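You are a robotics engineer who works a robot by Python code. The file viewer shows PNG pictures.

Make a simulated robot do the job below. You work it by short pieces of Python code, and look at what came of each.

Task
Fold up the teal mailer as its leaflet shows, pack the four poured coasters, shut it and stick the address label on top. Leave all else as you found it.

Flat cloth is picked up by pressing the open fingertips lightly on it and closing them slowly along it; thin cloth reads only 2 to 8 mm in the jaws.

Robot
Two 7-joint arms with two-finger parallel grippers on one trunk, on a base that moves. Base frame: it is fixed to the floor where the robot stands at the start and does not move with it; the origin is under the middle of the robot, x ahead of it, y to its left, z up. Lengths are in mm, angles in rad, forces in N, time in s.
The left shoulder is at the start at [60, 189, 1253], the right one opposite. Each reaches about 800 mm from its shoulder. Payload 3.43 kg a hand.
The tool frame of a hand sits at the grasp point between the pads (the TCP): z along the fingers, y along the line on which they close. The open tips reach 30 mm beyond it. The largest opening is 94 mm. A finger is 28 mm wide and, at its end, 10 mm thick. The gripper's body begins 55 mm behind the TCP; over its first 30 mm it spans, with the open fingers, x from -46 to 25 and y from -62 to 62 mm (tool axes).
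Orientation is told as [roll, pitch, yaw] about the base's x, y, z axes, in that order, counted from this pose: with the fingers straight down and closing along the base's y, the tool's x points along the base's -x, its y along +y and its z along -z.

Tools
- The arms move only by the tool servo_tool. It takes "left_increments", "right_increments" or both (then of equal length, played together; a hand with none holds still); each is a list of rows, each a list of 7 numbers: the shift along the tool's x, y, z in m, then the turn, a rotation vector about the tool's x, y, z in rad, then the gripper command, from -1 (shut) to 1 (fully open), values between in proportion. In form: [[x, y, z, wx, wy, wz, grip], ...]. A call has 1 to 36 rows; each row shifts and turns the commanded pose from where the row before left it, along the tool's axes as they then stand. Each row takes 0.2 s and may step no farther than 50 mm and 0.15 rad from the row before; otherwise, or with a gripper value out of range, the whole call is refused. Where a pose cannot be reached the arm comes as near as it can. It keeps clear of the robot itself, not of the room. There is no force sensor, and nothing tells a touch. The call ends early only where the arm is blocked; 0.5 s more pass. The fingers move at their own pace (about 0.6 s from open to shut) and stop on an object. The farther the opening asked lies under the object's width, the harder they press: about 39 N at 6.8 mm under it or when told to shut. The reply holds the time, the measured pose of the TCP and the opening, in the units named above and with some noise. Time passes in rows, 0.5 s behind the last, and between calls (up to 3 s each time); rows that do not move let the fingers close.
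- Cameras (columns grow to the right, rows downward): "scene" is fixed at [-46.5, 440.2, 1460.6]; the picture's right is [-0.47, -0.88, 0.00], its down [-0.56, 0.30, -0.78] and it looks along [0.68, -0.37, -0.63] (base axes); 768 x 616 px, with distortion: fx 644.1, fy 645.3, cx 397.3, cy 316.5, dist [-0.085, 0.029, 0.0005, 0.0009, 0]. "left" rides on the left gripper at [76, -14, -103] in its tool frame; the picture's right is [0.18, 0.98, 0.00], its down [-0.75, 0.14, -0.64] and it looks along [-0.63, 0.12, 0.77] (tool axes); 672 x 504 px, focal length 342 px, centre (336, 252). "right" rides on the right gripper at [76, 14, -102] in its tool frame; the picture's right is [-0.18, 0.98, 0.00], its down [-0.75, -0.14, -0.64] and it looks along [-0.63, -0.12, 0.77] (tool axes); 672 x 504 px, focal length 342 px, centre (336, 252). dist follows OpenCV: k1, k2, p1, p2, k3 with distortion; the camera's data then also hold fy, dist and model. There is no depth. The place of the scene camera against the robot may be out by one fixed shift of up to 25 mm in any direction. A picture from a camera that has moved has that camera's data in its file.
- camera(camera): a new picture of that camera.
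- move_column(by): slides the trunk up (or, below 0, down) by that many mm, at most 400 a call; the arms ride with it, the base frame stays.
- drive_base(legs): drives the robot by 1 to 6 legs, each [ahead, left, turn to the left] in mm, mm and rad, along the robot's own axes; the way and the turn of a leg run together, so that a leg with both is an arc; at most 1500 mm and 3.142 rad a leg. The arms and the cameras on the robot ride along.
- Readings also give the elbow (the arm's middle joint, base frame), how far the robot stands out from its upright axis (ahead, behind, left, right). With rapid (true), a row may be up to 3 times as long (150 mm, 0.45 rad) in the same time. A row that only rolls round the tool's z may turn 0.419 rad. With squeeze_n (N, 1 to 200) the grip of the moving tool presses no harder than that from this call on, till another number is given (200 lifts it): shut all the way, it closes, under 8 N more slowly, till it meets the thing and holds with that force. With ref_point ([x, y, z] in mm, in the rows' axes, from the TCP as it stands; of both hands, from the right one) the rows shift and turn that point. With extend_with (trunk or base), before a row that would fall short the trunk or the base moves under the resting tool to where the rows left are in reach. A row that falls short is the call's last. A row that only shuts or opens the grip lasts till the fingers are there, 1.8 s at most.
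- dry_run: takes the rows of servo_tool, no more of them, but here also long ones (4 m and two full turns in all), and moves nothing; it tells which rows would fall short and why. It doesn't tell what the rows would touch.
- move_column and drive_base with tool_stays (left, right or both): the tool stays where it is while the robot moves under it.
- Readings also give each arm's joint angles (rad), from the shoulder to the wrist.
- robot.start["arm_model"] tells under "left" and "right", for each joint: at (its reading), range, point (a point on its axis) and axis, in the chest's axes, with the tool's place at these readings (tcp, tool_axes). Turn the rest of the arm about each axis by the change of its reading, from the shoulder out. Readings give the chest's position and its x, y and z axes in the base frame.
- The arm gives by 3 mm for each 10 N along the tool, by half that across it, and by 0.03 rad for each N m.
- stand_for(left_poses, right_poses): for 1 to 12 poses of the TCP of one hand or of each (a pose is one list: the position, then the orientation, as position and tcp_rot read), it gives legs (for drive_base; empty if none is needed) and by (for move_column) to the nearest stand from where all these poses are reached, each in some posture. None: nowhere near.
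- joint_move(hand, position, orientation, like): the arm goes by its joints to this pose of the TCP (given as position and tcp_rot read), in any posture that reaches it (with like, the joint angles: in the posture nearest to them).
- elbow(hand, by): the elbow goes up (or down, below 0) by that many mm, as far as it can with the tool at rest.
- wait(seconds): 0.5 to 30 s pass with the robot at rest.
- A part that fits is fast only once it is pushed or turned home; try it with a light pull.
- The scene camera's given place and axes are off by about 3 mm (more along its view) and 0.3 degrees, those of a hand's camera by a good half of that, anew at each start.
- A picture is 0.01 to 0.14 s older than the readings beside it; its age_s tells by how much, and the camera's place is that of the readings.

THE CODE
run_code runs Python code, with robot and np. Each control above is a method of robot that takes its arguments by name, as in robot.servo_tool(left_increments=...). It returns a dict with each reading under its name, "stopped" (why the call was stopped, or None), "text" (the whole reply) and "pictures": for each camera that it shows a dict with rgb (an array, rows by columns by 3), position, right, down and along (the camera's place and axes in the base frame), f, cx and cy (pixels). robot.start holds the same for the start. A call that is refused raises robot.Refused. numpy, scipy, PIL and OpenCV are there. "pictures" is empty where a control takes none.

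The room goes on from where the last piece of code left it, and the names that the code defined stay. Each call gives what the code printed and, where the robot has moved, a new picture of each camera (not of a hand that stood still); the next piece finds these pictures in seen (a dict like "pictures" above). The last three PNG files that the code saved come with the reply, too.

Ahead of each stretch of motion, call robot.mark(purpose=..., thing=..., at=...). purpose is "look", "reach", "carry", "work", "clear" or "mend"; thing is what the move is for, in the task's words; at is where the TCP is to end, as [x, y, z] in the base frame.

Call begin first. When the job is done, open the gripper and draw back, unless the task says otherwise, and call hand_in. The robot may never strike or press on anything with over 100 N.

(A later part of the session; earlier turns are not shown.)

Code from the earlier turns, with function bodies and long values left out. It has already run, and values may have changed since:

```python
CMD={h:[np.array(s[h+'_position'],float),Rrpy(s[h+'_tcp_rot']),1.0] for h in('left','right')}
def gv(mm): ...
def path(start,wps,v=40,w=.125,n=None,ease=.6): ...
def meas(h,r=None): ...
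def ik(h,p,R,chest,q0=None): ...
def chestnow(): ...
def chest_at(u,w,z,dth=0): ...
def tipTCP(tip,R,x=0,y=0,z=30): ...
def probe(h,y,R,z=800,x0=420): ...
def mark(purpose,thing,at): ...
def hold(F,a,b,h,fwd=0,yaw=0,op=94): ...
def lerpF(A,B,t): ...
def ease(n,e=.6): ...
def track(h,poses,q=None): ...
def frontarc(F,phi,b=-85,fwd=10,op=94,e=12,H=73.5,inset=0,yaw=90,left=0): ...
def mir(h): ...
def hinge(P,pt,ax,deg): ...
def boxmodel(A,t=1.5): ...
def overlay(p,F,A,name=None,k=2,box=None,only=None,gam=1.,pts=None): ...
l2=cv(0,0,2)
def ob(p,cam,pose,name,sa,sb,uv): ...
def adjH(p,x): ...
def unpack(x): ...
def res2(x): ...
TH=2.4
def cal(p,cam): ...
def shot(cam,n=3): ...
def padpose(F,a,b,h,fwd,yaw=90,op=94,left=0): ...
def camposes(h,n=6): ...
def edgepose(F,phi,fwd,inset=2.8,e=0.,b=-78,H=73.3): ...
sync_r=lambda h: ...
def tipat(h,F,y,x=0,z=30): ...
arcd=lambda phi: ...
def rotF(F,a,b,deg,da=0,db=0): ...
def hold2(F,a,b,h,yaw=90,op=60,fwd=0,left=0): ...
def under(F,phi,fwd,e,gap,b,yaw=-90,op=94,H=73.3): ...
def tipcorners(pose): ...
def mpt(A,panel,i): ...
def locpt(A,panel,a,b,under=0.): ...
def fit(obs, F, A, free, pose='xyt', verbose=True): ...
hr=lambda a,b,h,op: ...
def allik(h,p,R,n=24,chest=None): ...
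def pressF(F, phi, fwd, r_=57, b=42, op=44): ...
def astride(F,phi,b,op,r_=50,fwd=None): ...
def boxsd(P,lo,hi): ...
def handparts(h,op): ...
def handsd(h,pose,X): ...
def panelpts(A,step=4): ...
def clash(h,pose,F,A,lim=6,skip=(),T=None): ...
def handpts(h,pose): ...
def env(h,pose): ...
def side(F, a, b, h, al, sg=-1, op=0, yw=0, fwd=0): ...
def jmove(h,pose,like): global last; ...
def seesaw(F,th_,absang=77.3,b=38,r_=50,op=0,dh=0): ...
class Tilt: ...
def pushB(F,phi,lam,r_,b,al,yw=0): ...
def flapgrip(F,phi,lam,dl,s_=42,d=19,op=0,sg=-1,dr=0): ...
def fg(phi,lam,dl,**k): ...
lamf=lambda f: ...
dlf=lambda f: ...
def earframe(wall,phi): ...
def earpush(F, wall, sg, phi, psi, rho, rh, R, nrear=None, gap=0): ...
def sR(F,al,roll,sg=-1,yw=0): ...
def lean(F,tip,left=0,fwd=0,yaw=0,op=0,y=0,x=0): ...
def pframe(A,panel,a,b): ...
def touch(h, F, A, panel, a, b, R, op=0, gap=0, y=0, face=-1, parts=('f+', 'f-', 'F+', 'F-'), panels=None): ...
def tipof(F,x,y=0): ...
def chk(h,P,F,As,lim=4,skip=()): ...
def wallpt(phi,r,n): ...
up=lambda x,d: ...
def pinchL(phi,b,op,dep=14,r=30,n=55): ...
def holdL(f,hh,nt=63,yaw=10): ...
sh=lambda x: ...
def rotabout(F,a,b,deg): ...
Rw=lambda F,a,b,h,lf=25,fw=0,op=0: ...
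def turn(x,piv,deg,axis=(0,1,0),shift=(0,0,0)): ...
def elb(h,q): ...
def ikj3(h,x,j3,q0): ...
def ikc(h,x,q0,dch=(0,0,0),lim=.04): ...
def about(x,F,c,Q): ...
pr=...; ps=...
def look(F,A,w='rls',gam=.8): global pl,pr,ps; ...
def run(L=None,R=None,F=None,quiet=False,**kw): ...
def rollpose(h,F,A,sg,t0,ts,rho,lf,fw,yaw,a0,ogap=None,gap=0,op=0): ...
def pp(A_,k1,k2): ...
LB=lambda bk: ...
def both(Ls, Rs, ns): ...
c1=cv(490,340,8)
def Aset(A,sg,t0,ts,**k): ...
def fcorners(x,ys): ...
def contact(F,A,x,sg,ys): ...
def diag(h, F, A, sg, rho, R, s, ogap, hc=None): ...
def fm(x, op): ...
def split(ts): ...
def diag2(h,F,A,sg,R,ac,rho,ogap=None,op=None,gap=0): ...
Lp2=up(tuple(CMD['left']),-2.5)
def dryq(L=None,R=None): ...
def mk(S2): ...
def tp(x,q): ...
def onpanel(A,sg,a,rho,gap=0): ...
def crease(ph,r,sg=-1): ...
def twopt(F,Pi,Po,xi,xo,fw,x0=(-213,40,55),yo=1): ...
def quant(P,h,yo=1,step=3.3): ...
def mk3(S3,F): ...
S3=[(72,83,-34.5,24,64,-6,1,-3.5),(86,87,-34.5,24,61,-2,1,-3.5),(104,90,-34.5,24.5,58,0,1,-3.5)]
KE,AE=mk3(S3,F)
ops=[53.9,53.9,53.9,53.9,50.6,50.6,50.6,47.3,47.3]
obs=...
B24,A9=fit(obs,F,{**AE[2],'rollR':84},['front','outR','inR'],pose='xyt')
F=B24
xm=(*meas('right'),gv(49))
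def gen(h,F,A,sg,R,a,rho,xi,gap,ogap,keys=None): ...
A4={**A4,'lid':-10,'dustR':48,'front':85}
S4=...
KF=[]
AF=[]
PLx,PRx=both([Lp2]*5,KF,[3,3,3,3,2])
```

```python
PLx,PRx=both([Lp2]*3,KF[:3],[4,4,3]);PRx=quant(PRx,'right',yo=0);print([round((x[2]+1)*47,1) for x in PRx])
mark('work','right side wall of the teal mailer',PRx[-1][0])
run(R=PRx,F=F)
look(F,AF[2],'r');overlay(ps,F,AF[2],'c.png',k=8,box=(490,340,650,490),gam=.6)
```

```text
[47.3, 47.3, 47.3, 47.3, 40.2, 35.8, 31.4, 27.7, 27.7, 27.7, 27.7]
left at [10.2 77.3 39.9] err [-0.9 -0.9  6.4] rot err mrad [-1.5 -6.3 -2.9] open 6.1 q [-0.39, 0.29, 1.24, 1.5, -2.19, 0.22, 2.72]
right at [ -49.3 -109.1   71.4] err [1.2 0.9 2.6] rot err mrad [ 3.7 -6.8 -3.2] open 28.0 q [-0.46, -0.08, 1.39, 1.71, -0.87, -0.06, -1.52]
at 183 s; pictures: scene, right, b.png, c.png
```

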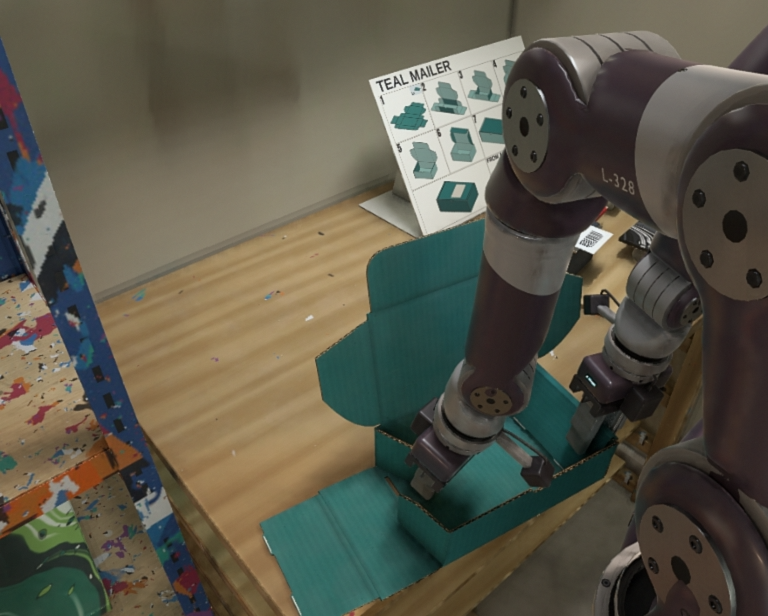

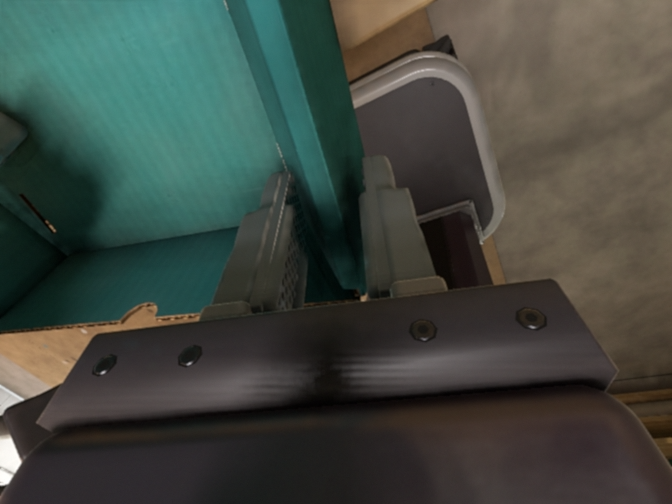

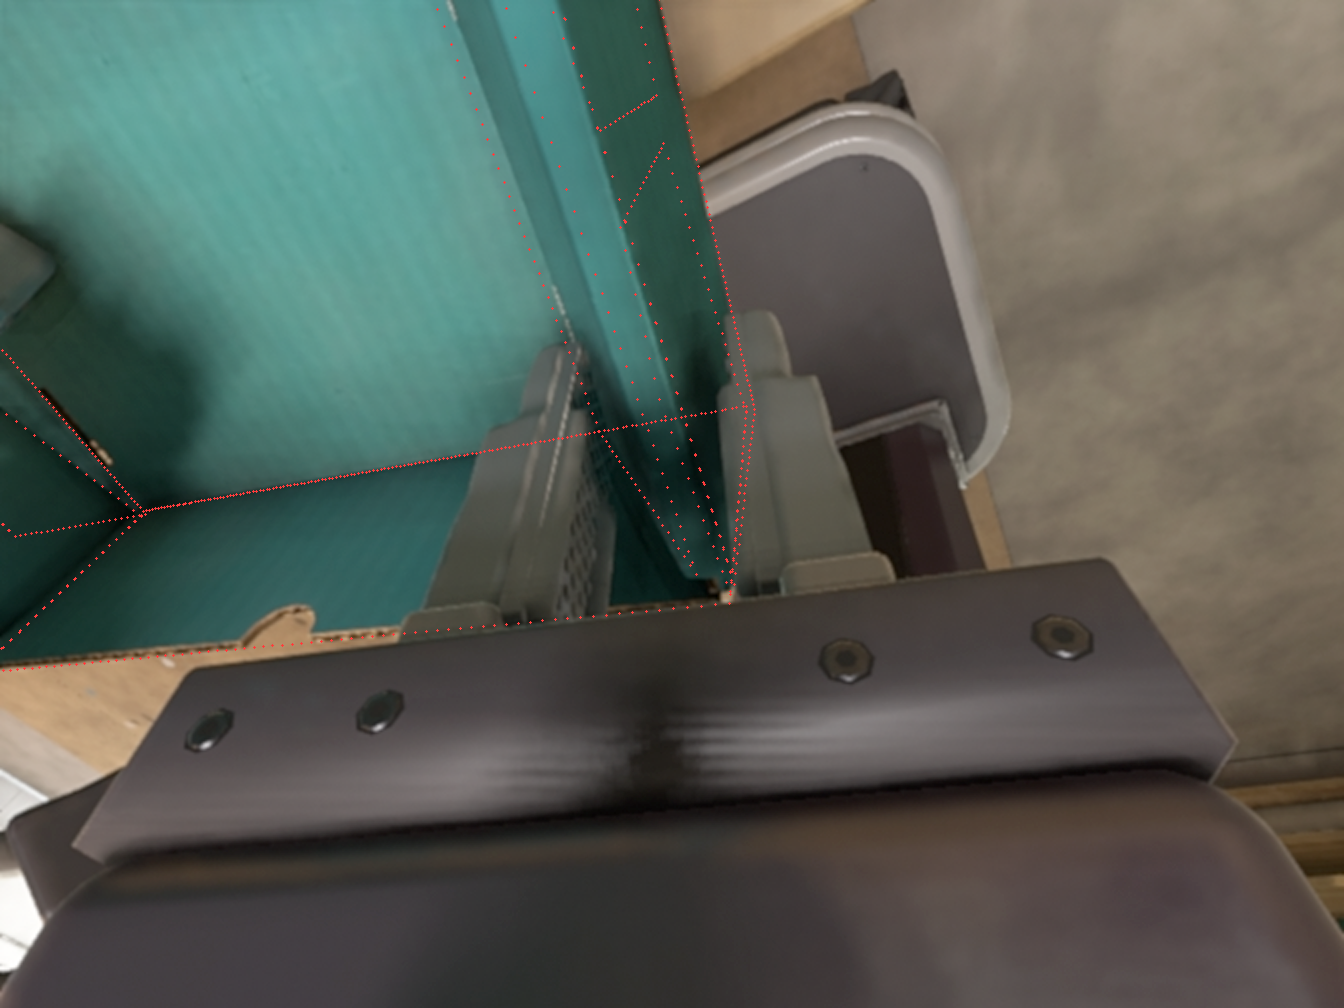

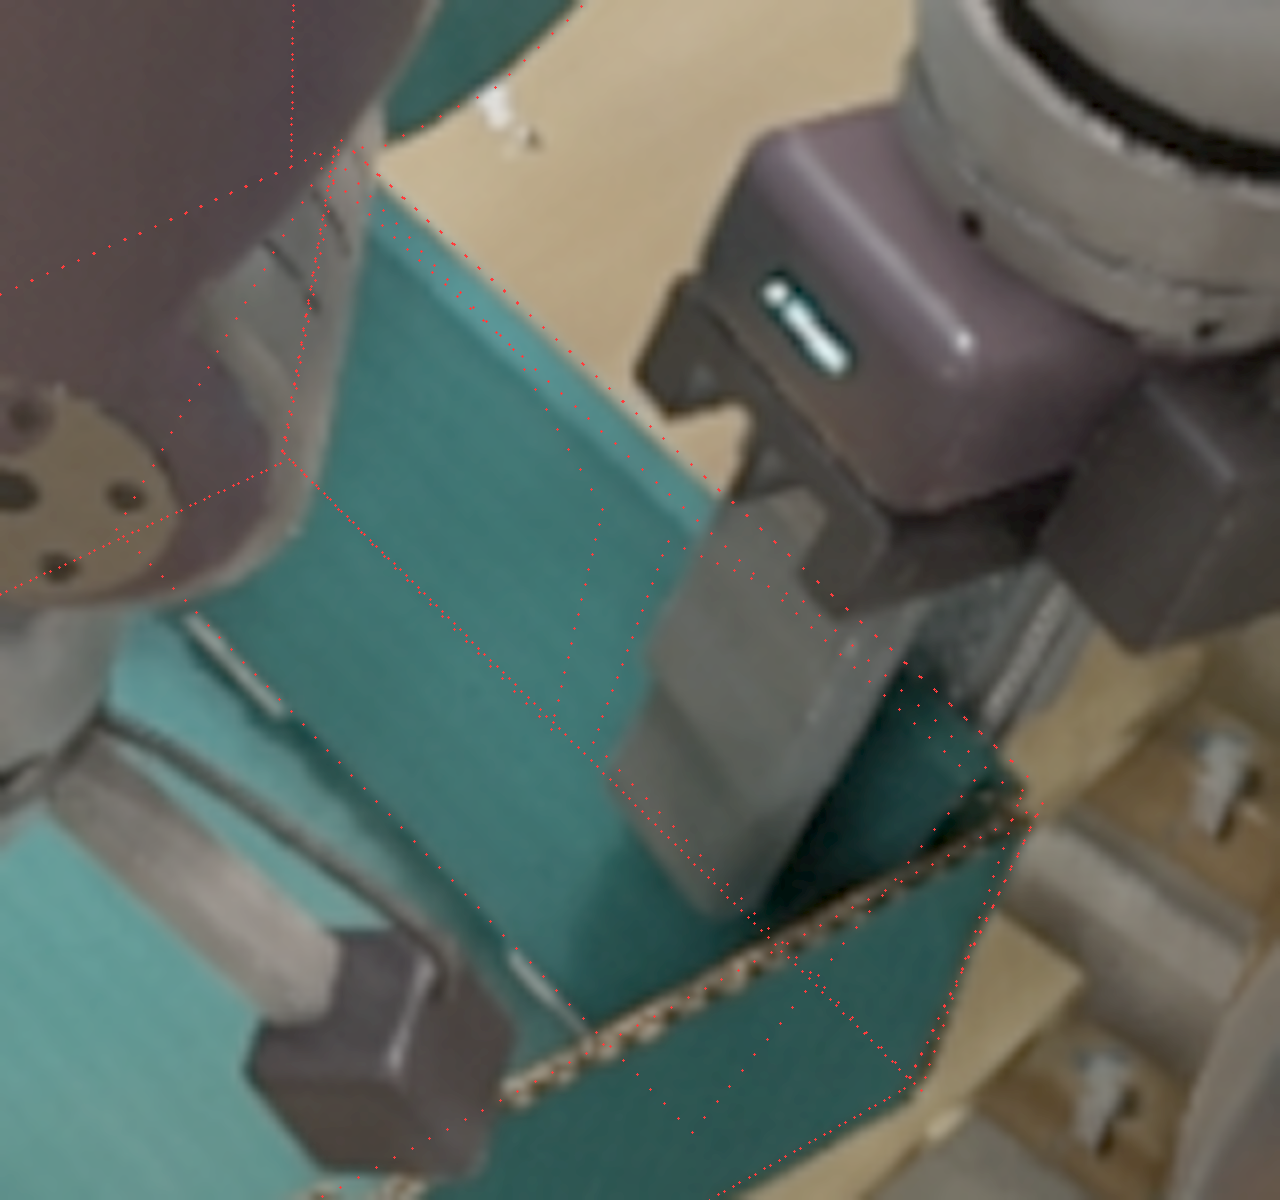

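```python
P1=lean(F,(-47,-114.8,21),-2,4,-181,op=6)
PLx,PRx=both([Lp2]*3,[KF[3],KF[4],P1],[3,3,2]);PRx=quant(PRx,'right',yo=0)+[P1];print([round((x[2]+1)*47,1) for x in PRx])
mark('work','right side wall of the teal mailer',P1[0])
r_=run(R=PRx,F=F);print(r_['text'])
AR=Aset(A4,-1,90,180,front=86)
look(F,AR,'r');overlay(ps,F,None,'c.png',k=8,box=(490,340,650,490),gam=.6)
```

```text
[27.7, 23.6, 23.6, 18.3, 18.3, 12.9, 8.3, 8.3, 6.0]
left at [11.  80.4 37.7] err [-0.1  2.1  4.2] rot err mrad [-3.3 -6.9 -3.5] open 6.1 q [-0.39, 0.3, 1.24, 1.49, -2.19, 0.22, 2.71]
right at [ -47.5 -108.4   67. ] err [ 1.6  5.4 16.1] rot err mrad [ 55.  -26.9 -12.2] open 22.5 q [-0.53, 0.01, 1.35, 1.67, -0.87, 0.06, -1.53]
t: 185.1
left_position: [338.9, 182.6, 838.3]
left_tcp_rot: [0.028, -0.302, 0.365]
left_opening: 6.1
left_joint angles: [-0.386, 0.295, 1.236, 1.494, -2.189, 0.218, 2.71]
left_elbow: [221.2, 165.7, 1298.1]
right_position: [286.6, -8.0, 867.6]
right_tcp_rot: [-0.022, 0.096, -3.141]
right_opening: 22.5
right_joint angles: [-0.529, 0.007, 1.346, 1.667, -0.866, 0.059, -1.529]
right_elbow: [217.0, -59.6, 1334.3]
right joints allow a turn about the tool's z of: [5.061, -3.491]
trunk travel left (down, up): [-747.0, 243.0]
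robot x, y, heading: [-2.7, -0.9, 0.221]
stands out: [398.0, 259.0, 275.0, 277.0]
chest position: [-2.2, 1.1, 1176.2]
chest axes: [[0.9753, 0.2209, 0.0026], [-0.2209, 0.9753, -0.0012], [-0.0028, 0.0006, 1.0]]
at 185 s; pictures: scene, right, b.png, c.png
```

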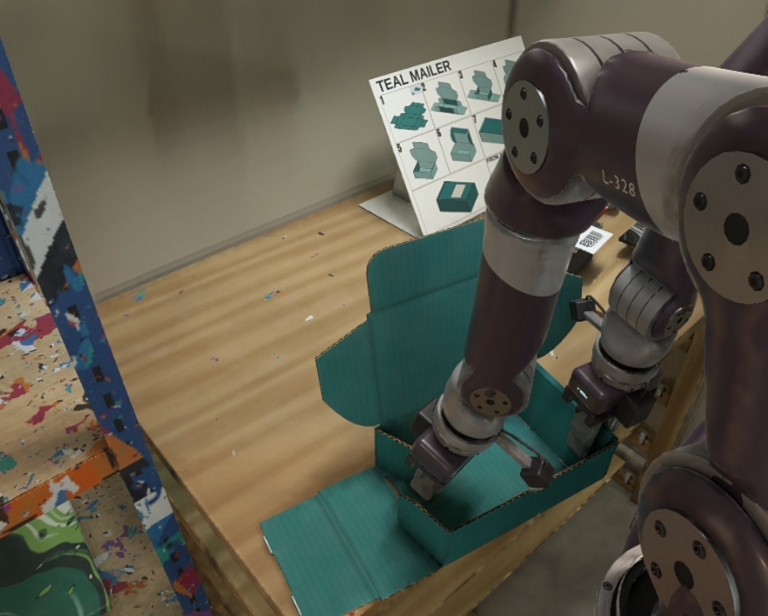

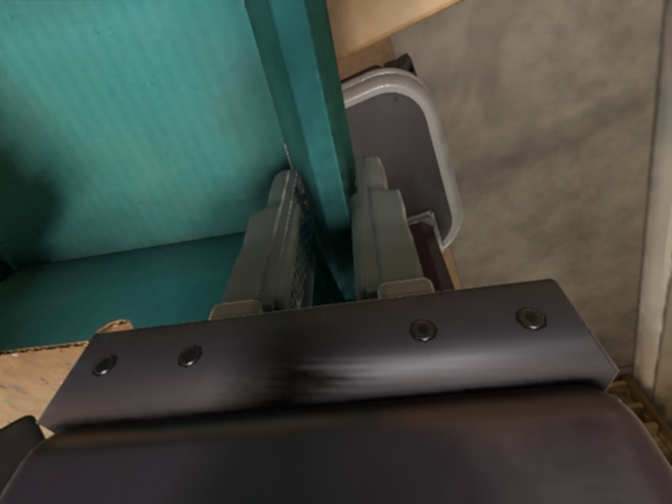

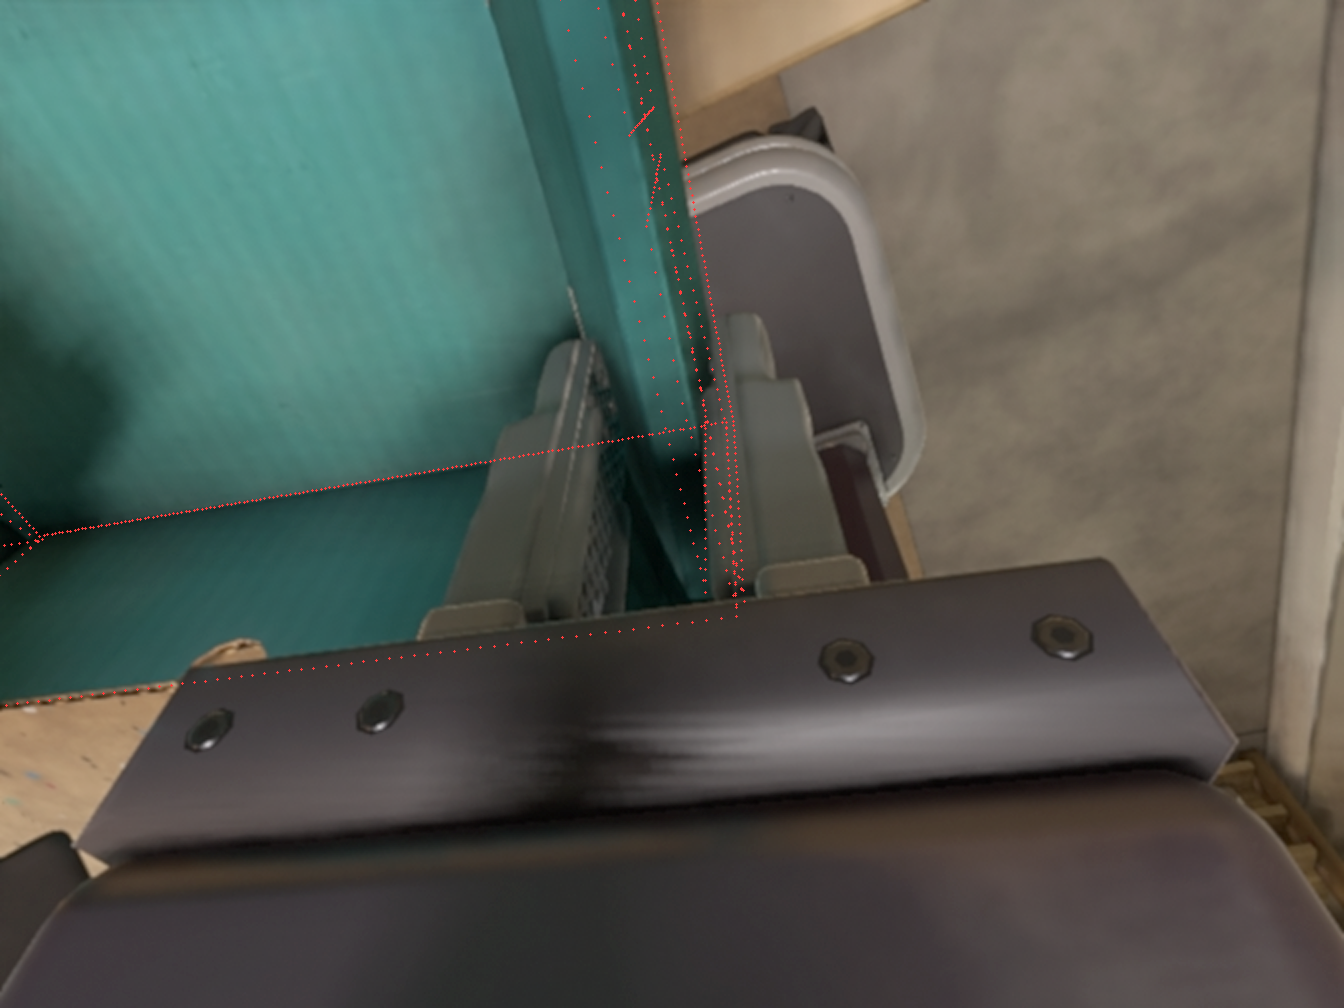

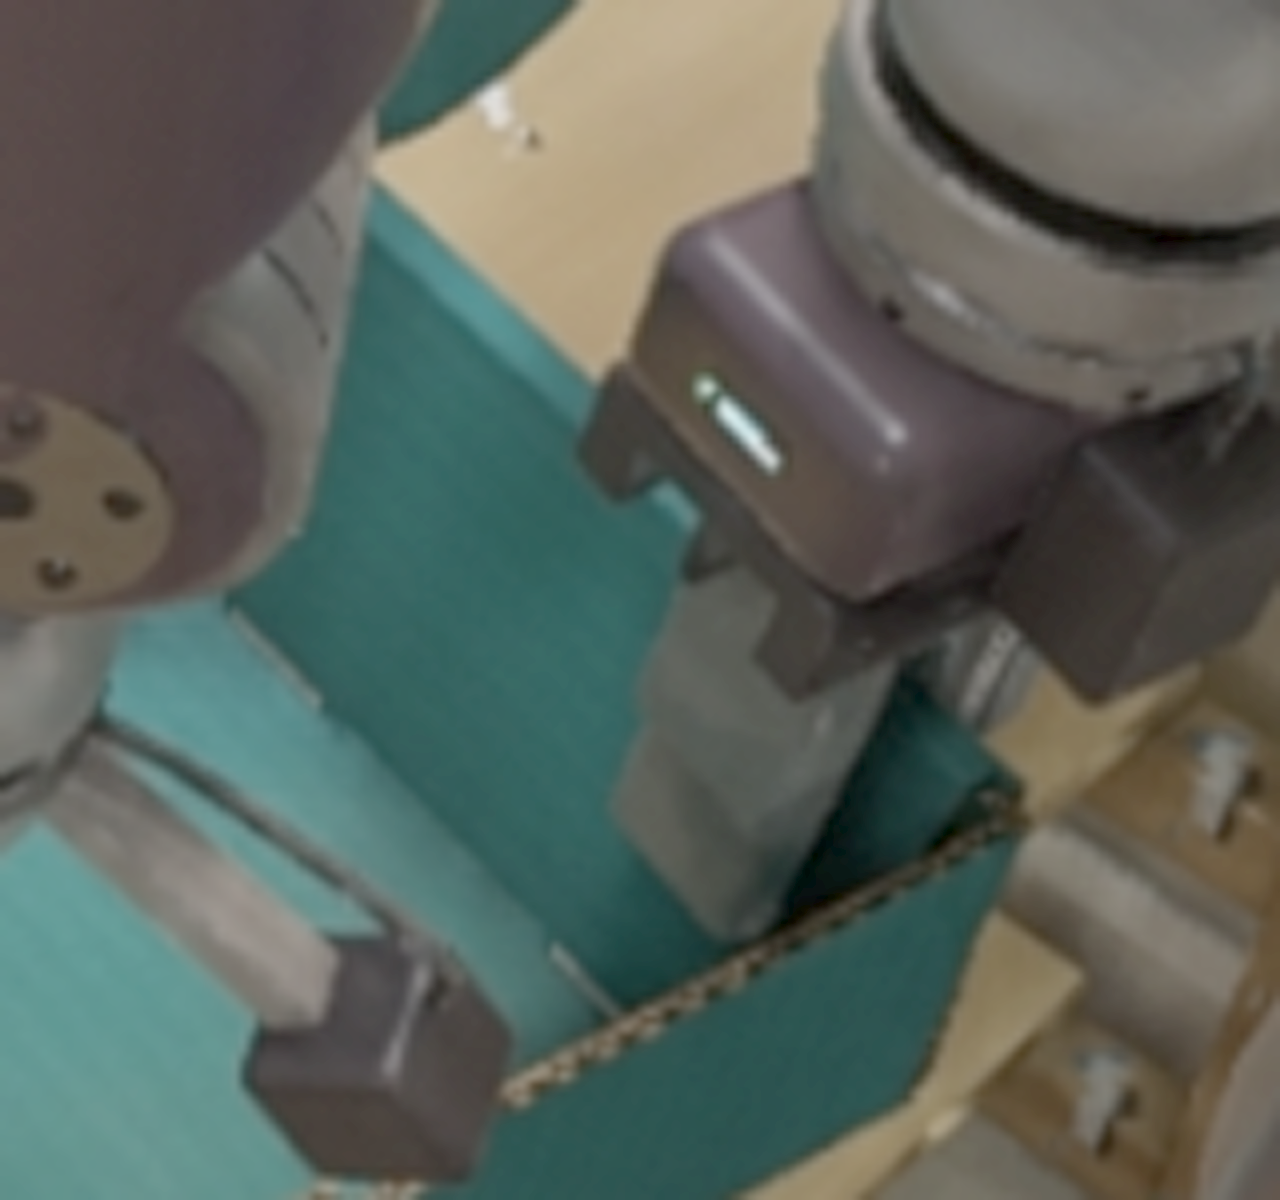

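```python
print(tipat('right',F,0))
P2=lean(F,(-46,-112,39.5),0,4.5,-181,op=6);P3=lean(F,(-46,-114,39.5),-1,4.5,-181,op=6)
mark('work','right side wall of the teal mailer',P3[0])
r_=run(R=path(tuple(CMD['right']),[P2,P3],n=4)+[P3],F=F)
look(F,AR,'r');overlay(ps,F,None,'c.png',k=8,box=(490,340,650,490),gam=.6)
```

```text
[ -44.6 -107.8   37.1]
left at [ 9.4 77.5 39.5] err [-1.7 -0.8  6. ] rot err mrad [-15.6  -3.8  -0.6] open 6.1 q [-0.38, 0.27, 1.26, 1.49, -2.2, 0.2, 2.72]
right at [ -46.3 -109.2   72. ] err [2.  4.3 2.6] rot err mrad [ 38.8 -12.9  -1.4] open 20.7 q [-0.52, 0.01, 1.3, 1.71, -0.87, 0.06, -1.55]
at 186 s; pictures: scene, right, b.png, c.png
```

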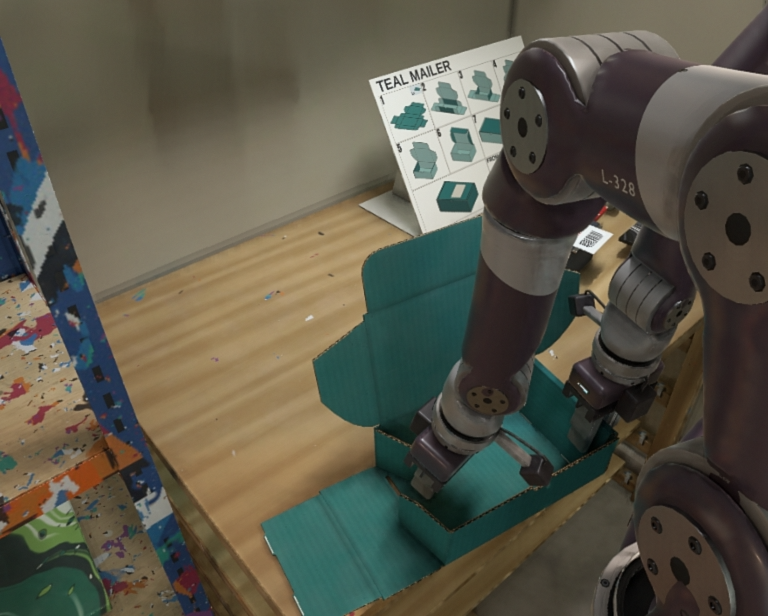

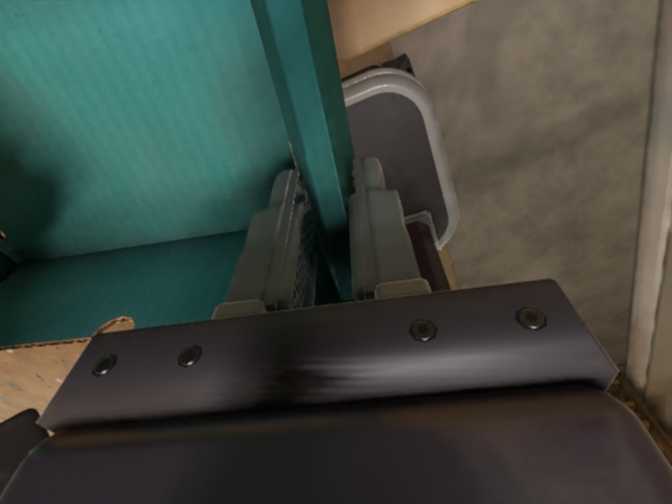

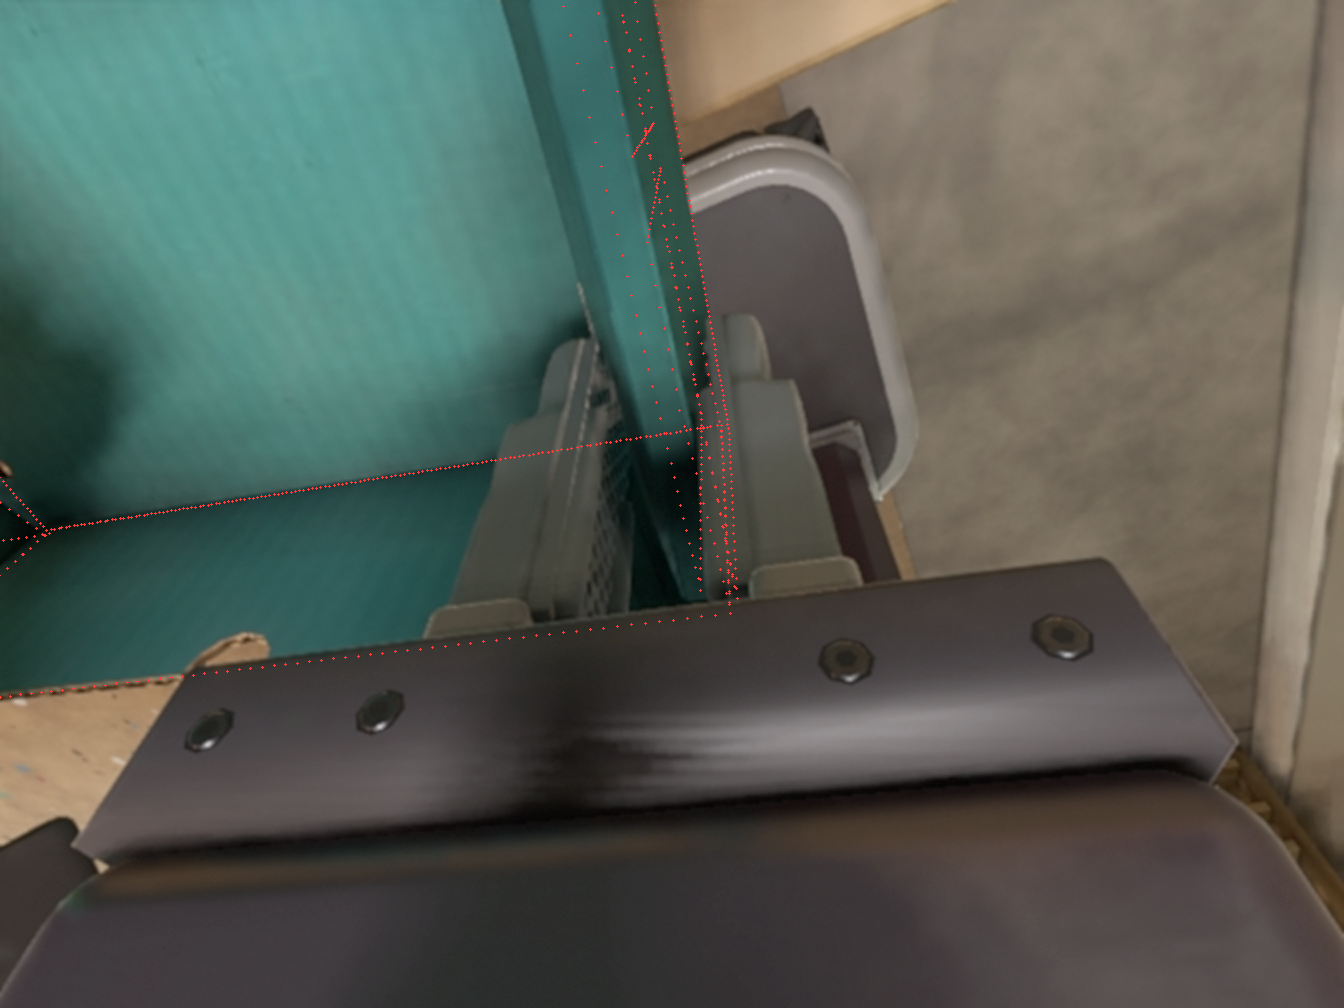

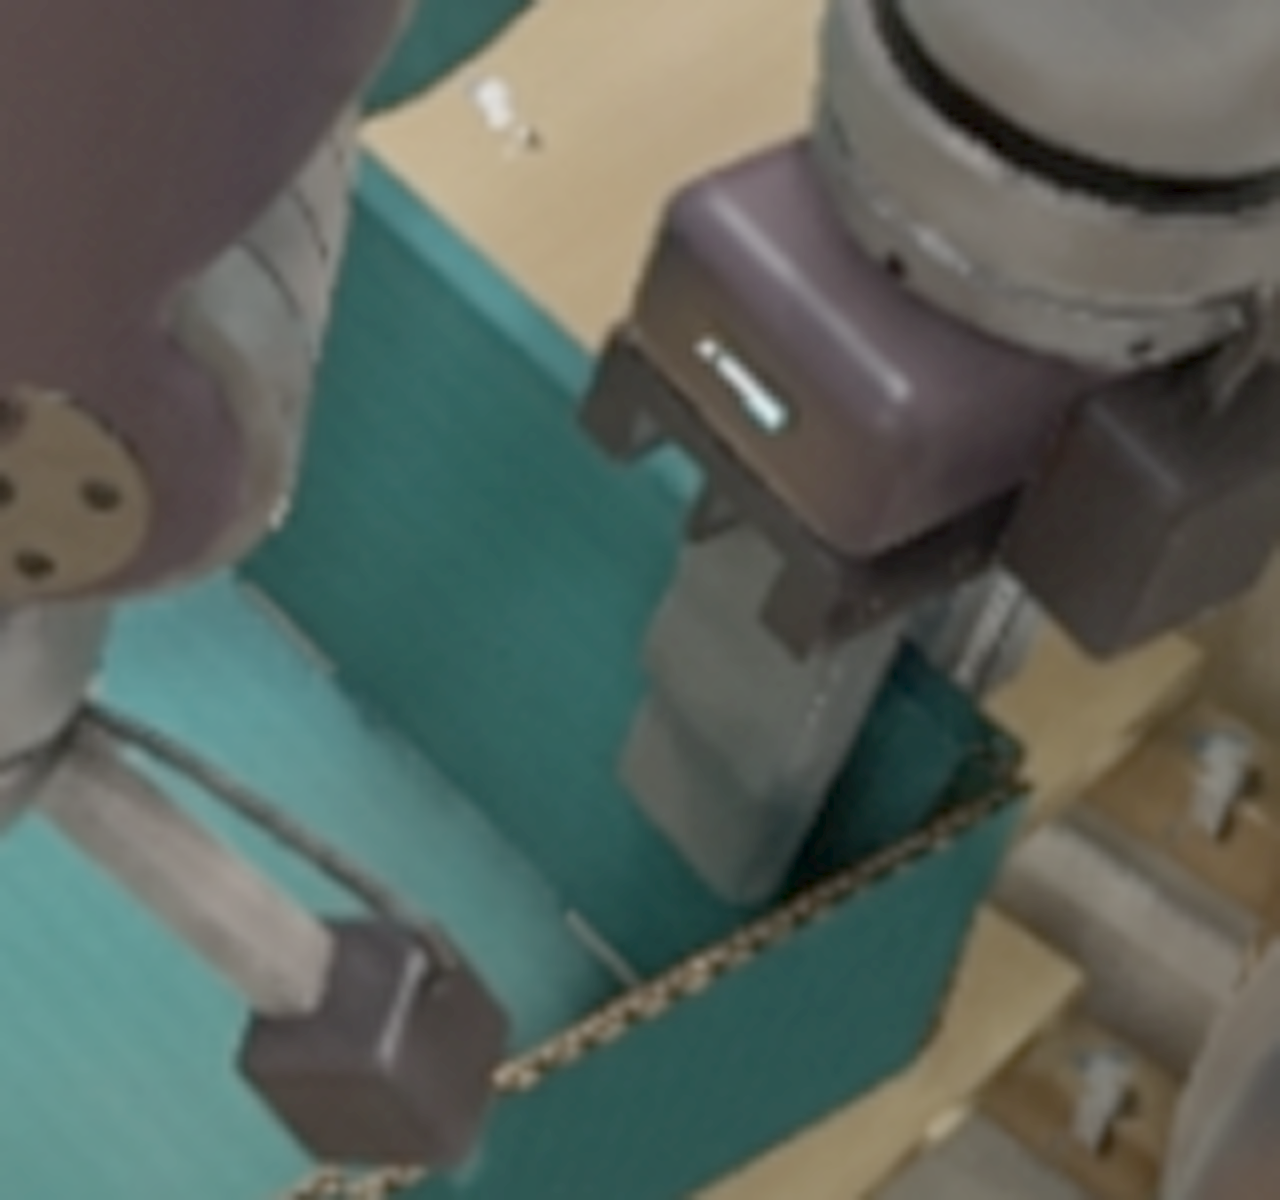

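```python
def Atab(A,sg,t0,ts,ht=3.0):
    # split of the two creases for which the tab's end stands ht over the table
    S='L' if sg>0 else 'R';r0=split(ts)[0]
    for r1 in np.arange(r0,20,-1.):
        A_={**A,'out'+S:t0,'roll'+S:r1,'in'+S:ts-r1}
        if locpt(A_,'in'+S,0,sg*272)[2]>=ht: break
    return A_
A4['front']=86
S5=[(156,0,36,-1.5,0),(155,-4,46,-1.5,0),(155,-9,57,-1.5,0),(164,-10,57,-2,0),(173,-10,57,-2,0),(181,-10,57,-2,0)]
KG=[];AG=[]
for ts,lf,rho,g,og in S5:
    A_=Atab(A4,-1,90,ts,3.6);x=gen('right',F,A_,-1,F.rot(-181,4,lf),-35,rho,11,g,og+2.0);KG.append(x);AG.append(A_);print(ts,A_['rollR'],tp(x,[0,-(x[2]+1)*23.5,30]).round(1))
chk('right',KG,F,AG,lim=3);print(tipof(F,CMD['right']),tipat('right',F,-10.3))
PLx,PRx=both([Lp2]*6,KG,[2,3,3,2,2,2]);print(dryq(R=PRx),track('right',KG).round(2))
```

```text
156 91.2 [-45.9 -97.2  40.1]
155 91.25 [-45.9 -92.4  31.4]
155 91.25 [-45.9 -87.8  21.6]
164 90.8 [-45.9 -96.9  18.3]
173 76.35 [ -45.9 -106.2   18.3]
181 71.0 [ -45.9 -114.4   18.6]
[ -46. -109.   40.] op 24 [('f+', 'outR', 3), ('F+', 'outR', 3), ('F+', 'rollR', 3), ('f-', 'inR', -1), ('cam', 'dustR', 2)] (166, 259, 454)
[ -46. -108.   32.] op 32 [('F+', 'outR', 3), ('F+', 'rollR', 3), ('f-', 'inR', 0)] (158, 264, 445)
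[ -46. -108.   25.] op 41 [('F+', 'outR', 3), ('F+', 'rollR', 3), ('f-', 'inR', -1)] (148, 270, 434)
[ -46. -113.   21.] op 34 [('F+', 'outR', 3), ('F+', 'rollR', 3), ('f-', 'inR', -1)] (144, 267, 436)
[ -46. -118.   20.] op 24 [('F+', 'outR', 3), ('F+', 'rollR', 3), ('f-', 'inR', -1)] (143, 263, 440)
[ -46. -122.   20.] op 16 [('f-', 'feR', 1), ('f-', 'inR', -2), ('F-', 'inR', 3)] (143, 260, 444)
[ -46. -114.   39.] [-43.4 -98.3  42.4]
OK [[-0.5  0.1  1.2  1.8 -0.9  0.1 -1.6  0. ]
 [-0.6  0.2  1.1  1.7 -0.8  0.1 -1.6  0. ]
 [-0.6  0.3  1.1  1.7 -0.8  0.2 -1.6  0. ]
 [-0.6  0.3  1.1  1.7 -0.8  0.2 -1.5  0. ]
 [-0.6  0.3  1.1  1.6 -0.8  0.2 -1.5  0. ]
 [-0.6  0.2  1.2  1.6 -0.8  0.2 -1.5  0. ]]
at 186 s; pictures: scene
```

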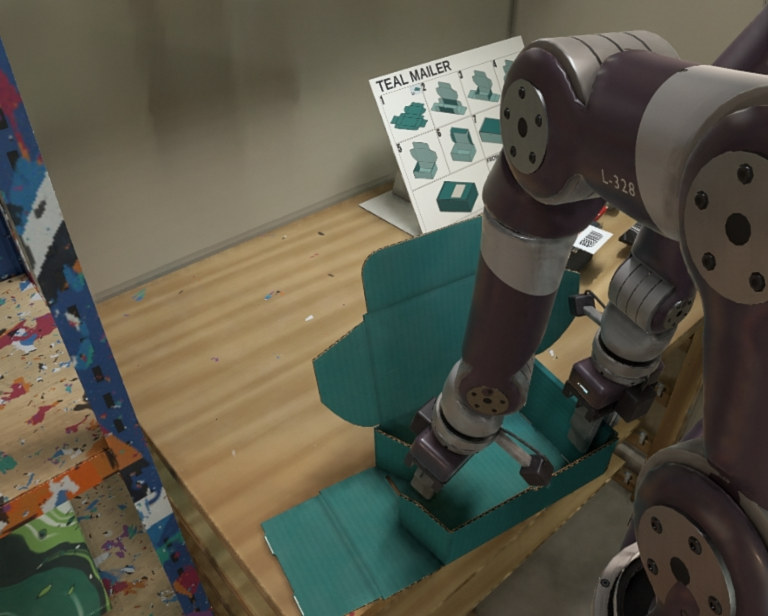

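```python
overlay(pr,None,None,'a.png',k=5,box=(200,0,420,310),gam=.55)
overlay(ps,None,None,'c.png',k=12,box=(505,345,630,475),gam=.5)
```

```text
at 186 s; pictures: a.png, c.png
```

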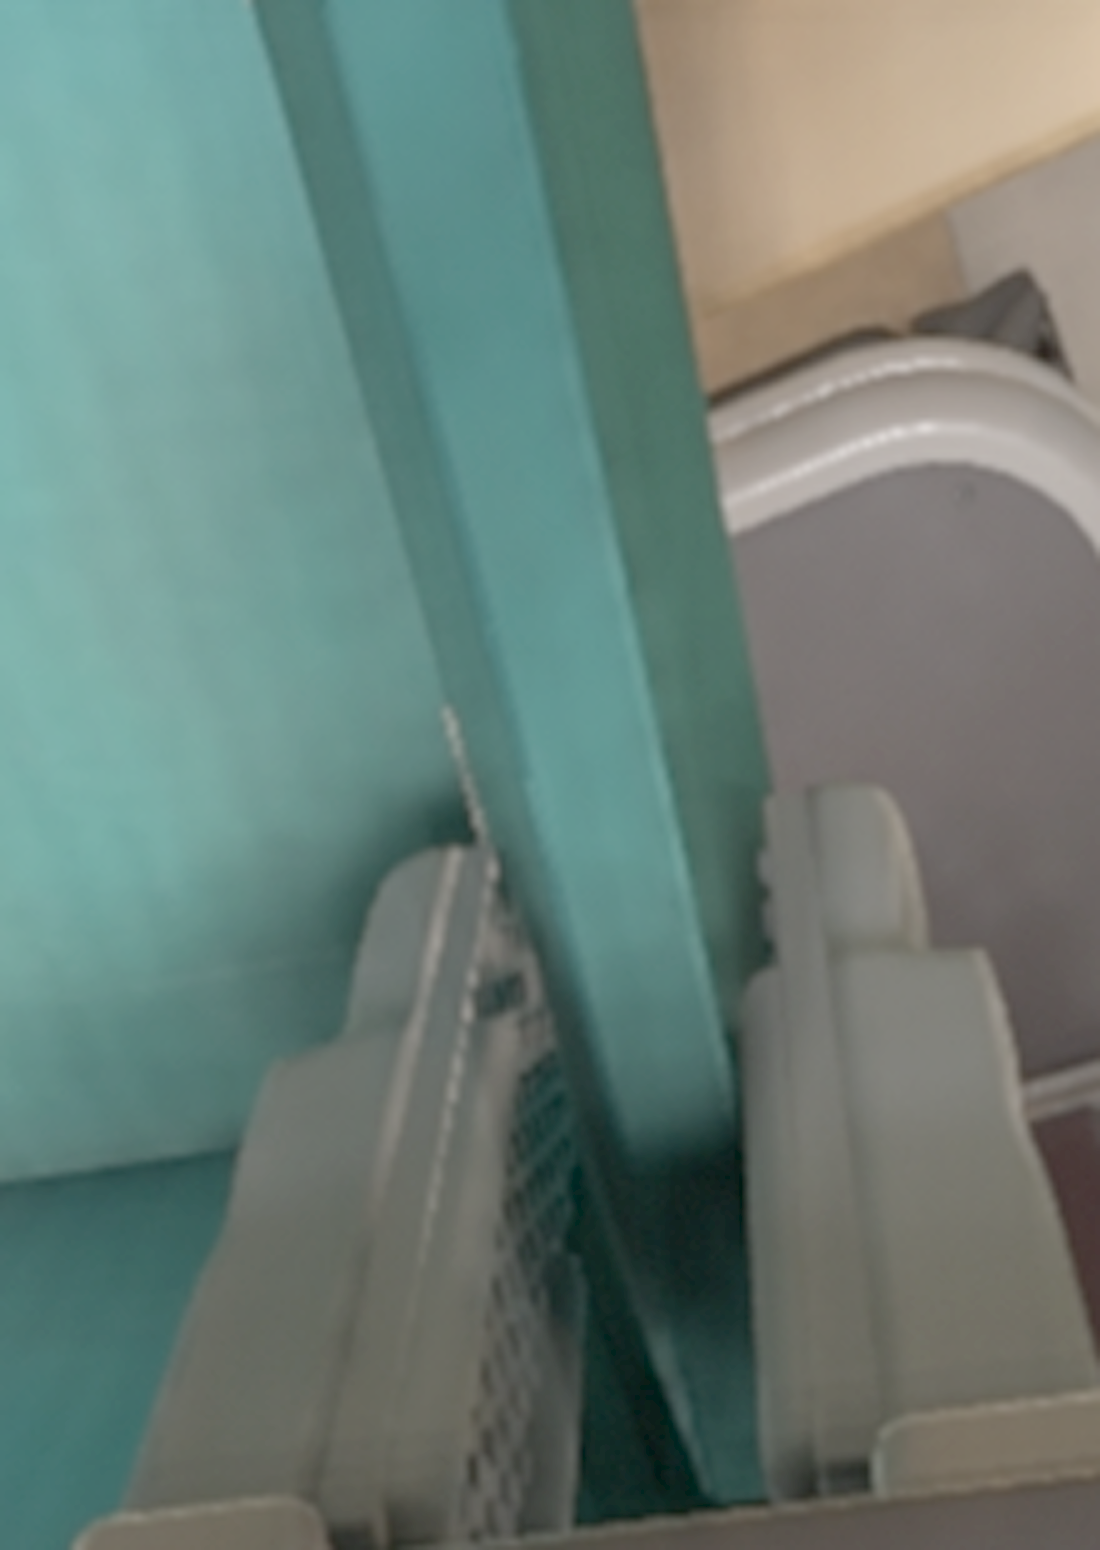

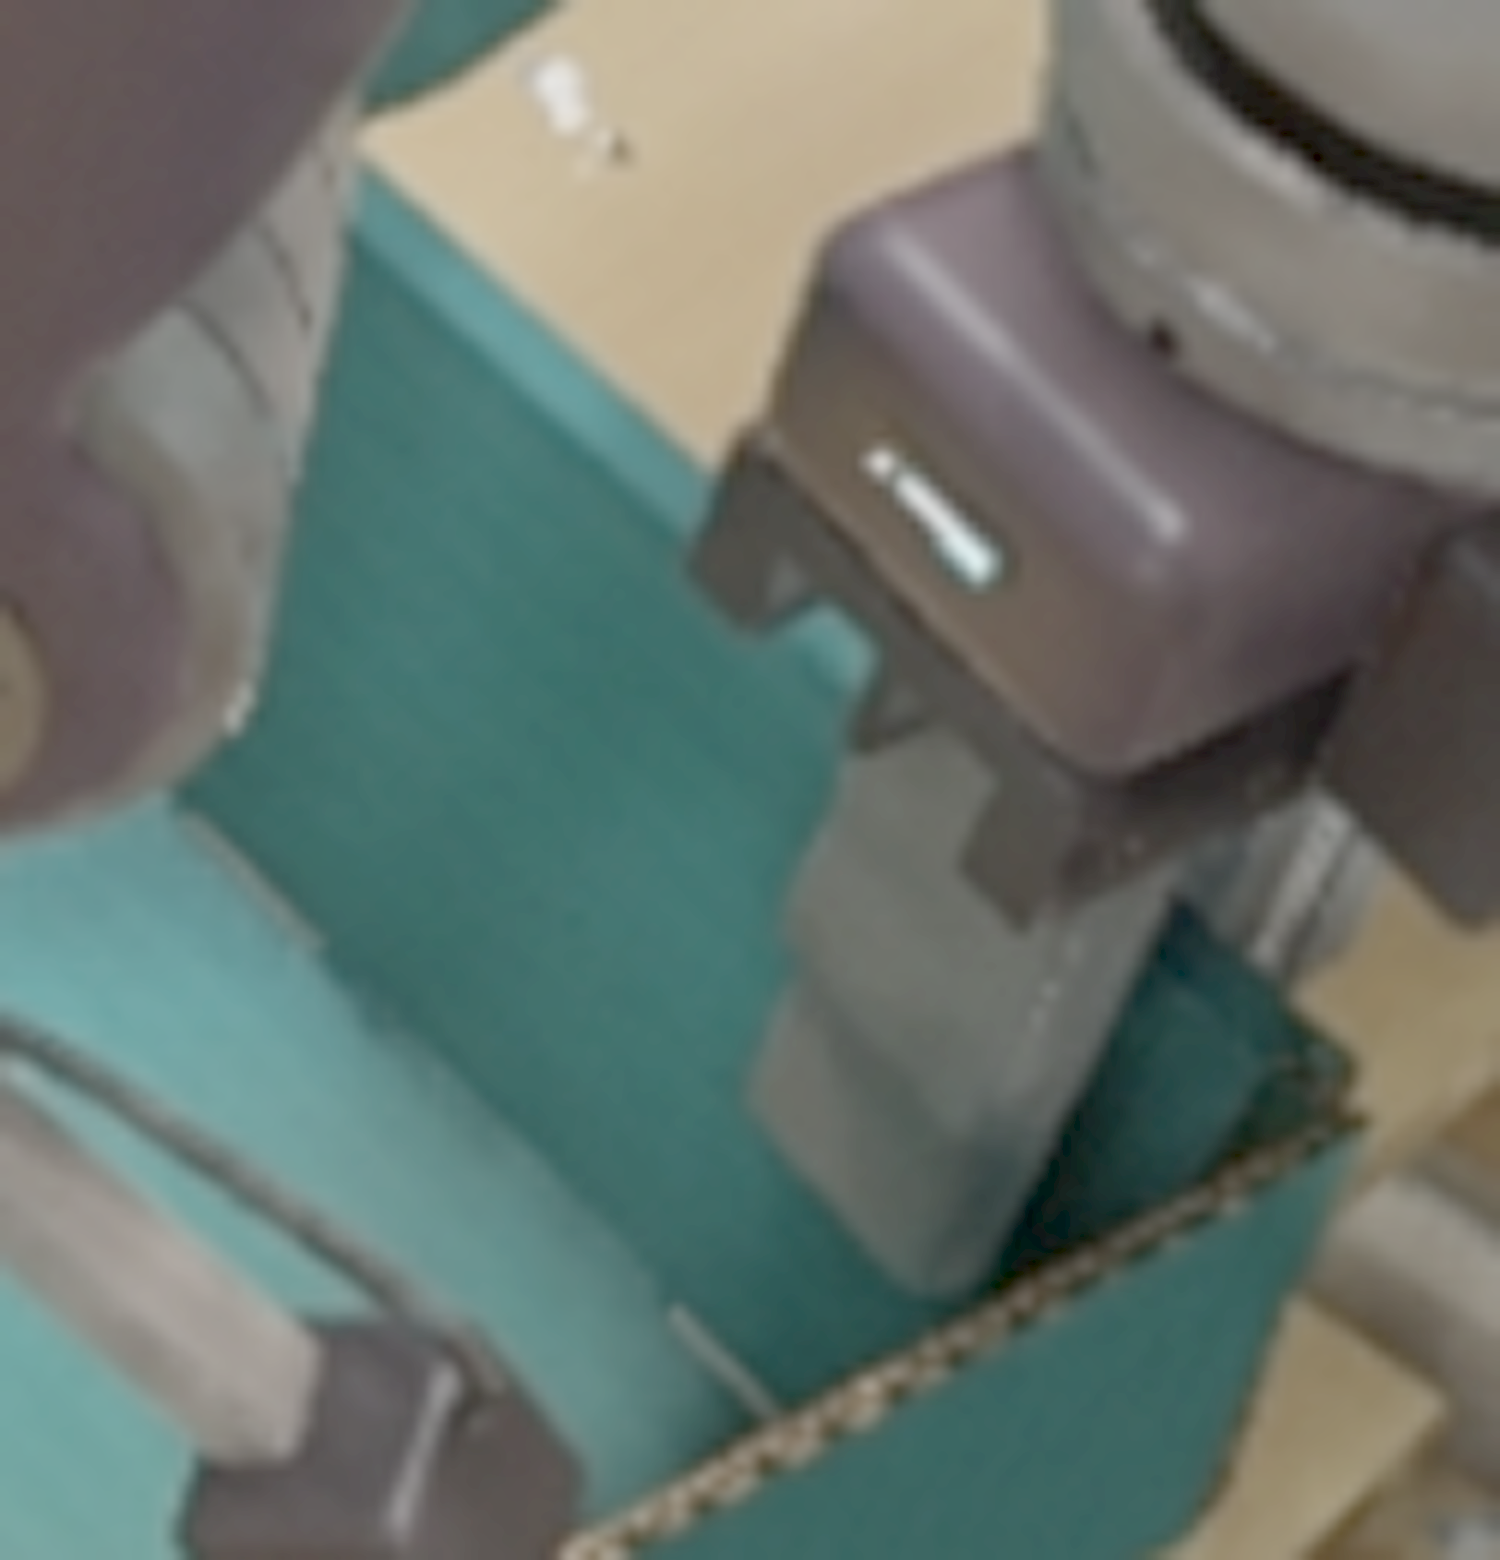

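```python
PLx,PRx=both([Lp2]*5,KG[:5],[2,3,3,3,3]);PRx[0]=(PRx[0][0],PRx[0][1],gv(24));PRx[1]=(PRx[1][0],PRx[1][1],gv(24));PRx=quant([PRx[0]]+PRx[1:],'right',yo=0);PRx[-1]=KG[4];print([round((x[2]+1)*47,1) for x in PRx])
mark('work','right side wall of the teal mailer',PRx[-1][0])
r_=run(R=PRx,F=F)
look(F,AG[4],'r');overlay(ps,F,None,'c.png',k=8,box=(490,340,650,490),gam=.6)
```

```text
[24.0, 24.0, 24.0, 28.4, 28.4, 34.4, 37.8, 37.8, 37.8, 37.8, 32.6, 32.6, 26.1, 24.5]
left at [10.2 78.8 39.2] err [-0.9  0.6  5.7] rot err mrad [-3.8  0.3 -2.9] open 6.0 q [-0.39, 0.29, 1.23, 1.5, -2.19, 0.21, 2.71]
right at [ -47.5 -109.1   56.3] err [0.7 3.9 6.4] rot err mrad [35.6 -3.4  2.9] open 27.5 q [-0.61, 0.21, 1.17, 1.67, -0.81, 0.2, -1.52]
at 189 s; pictures: scene, right, b.png, c.png
```

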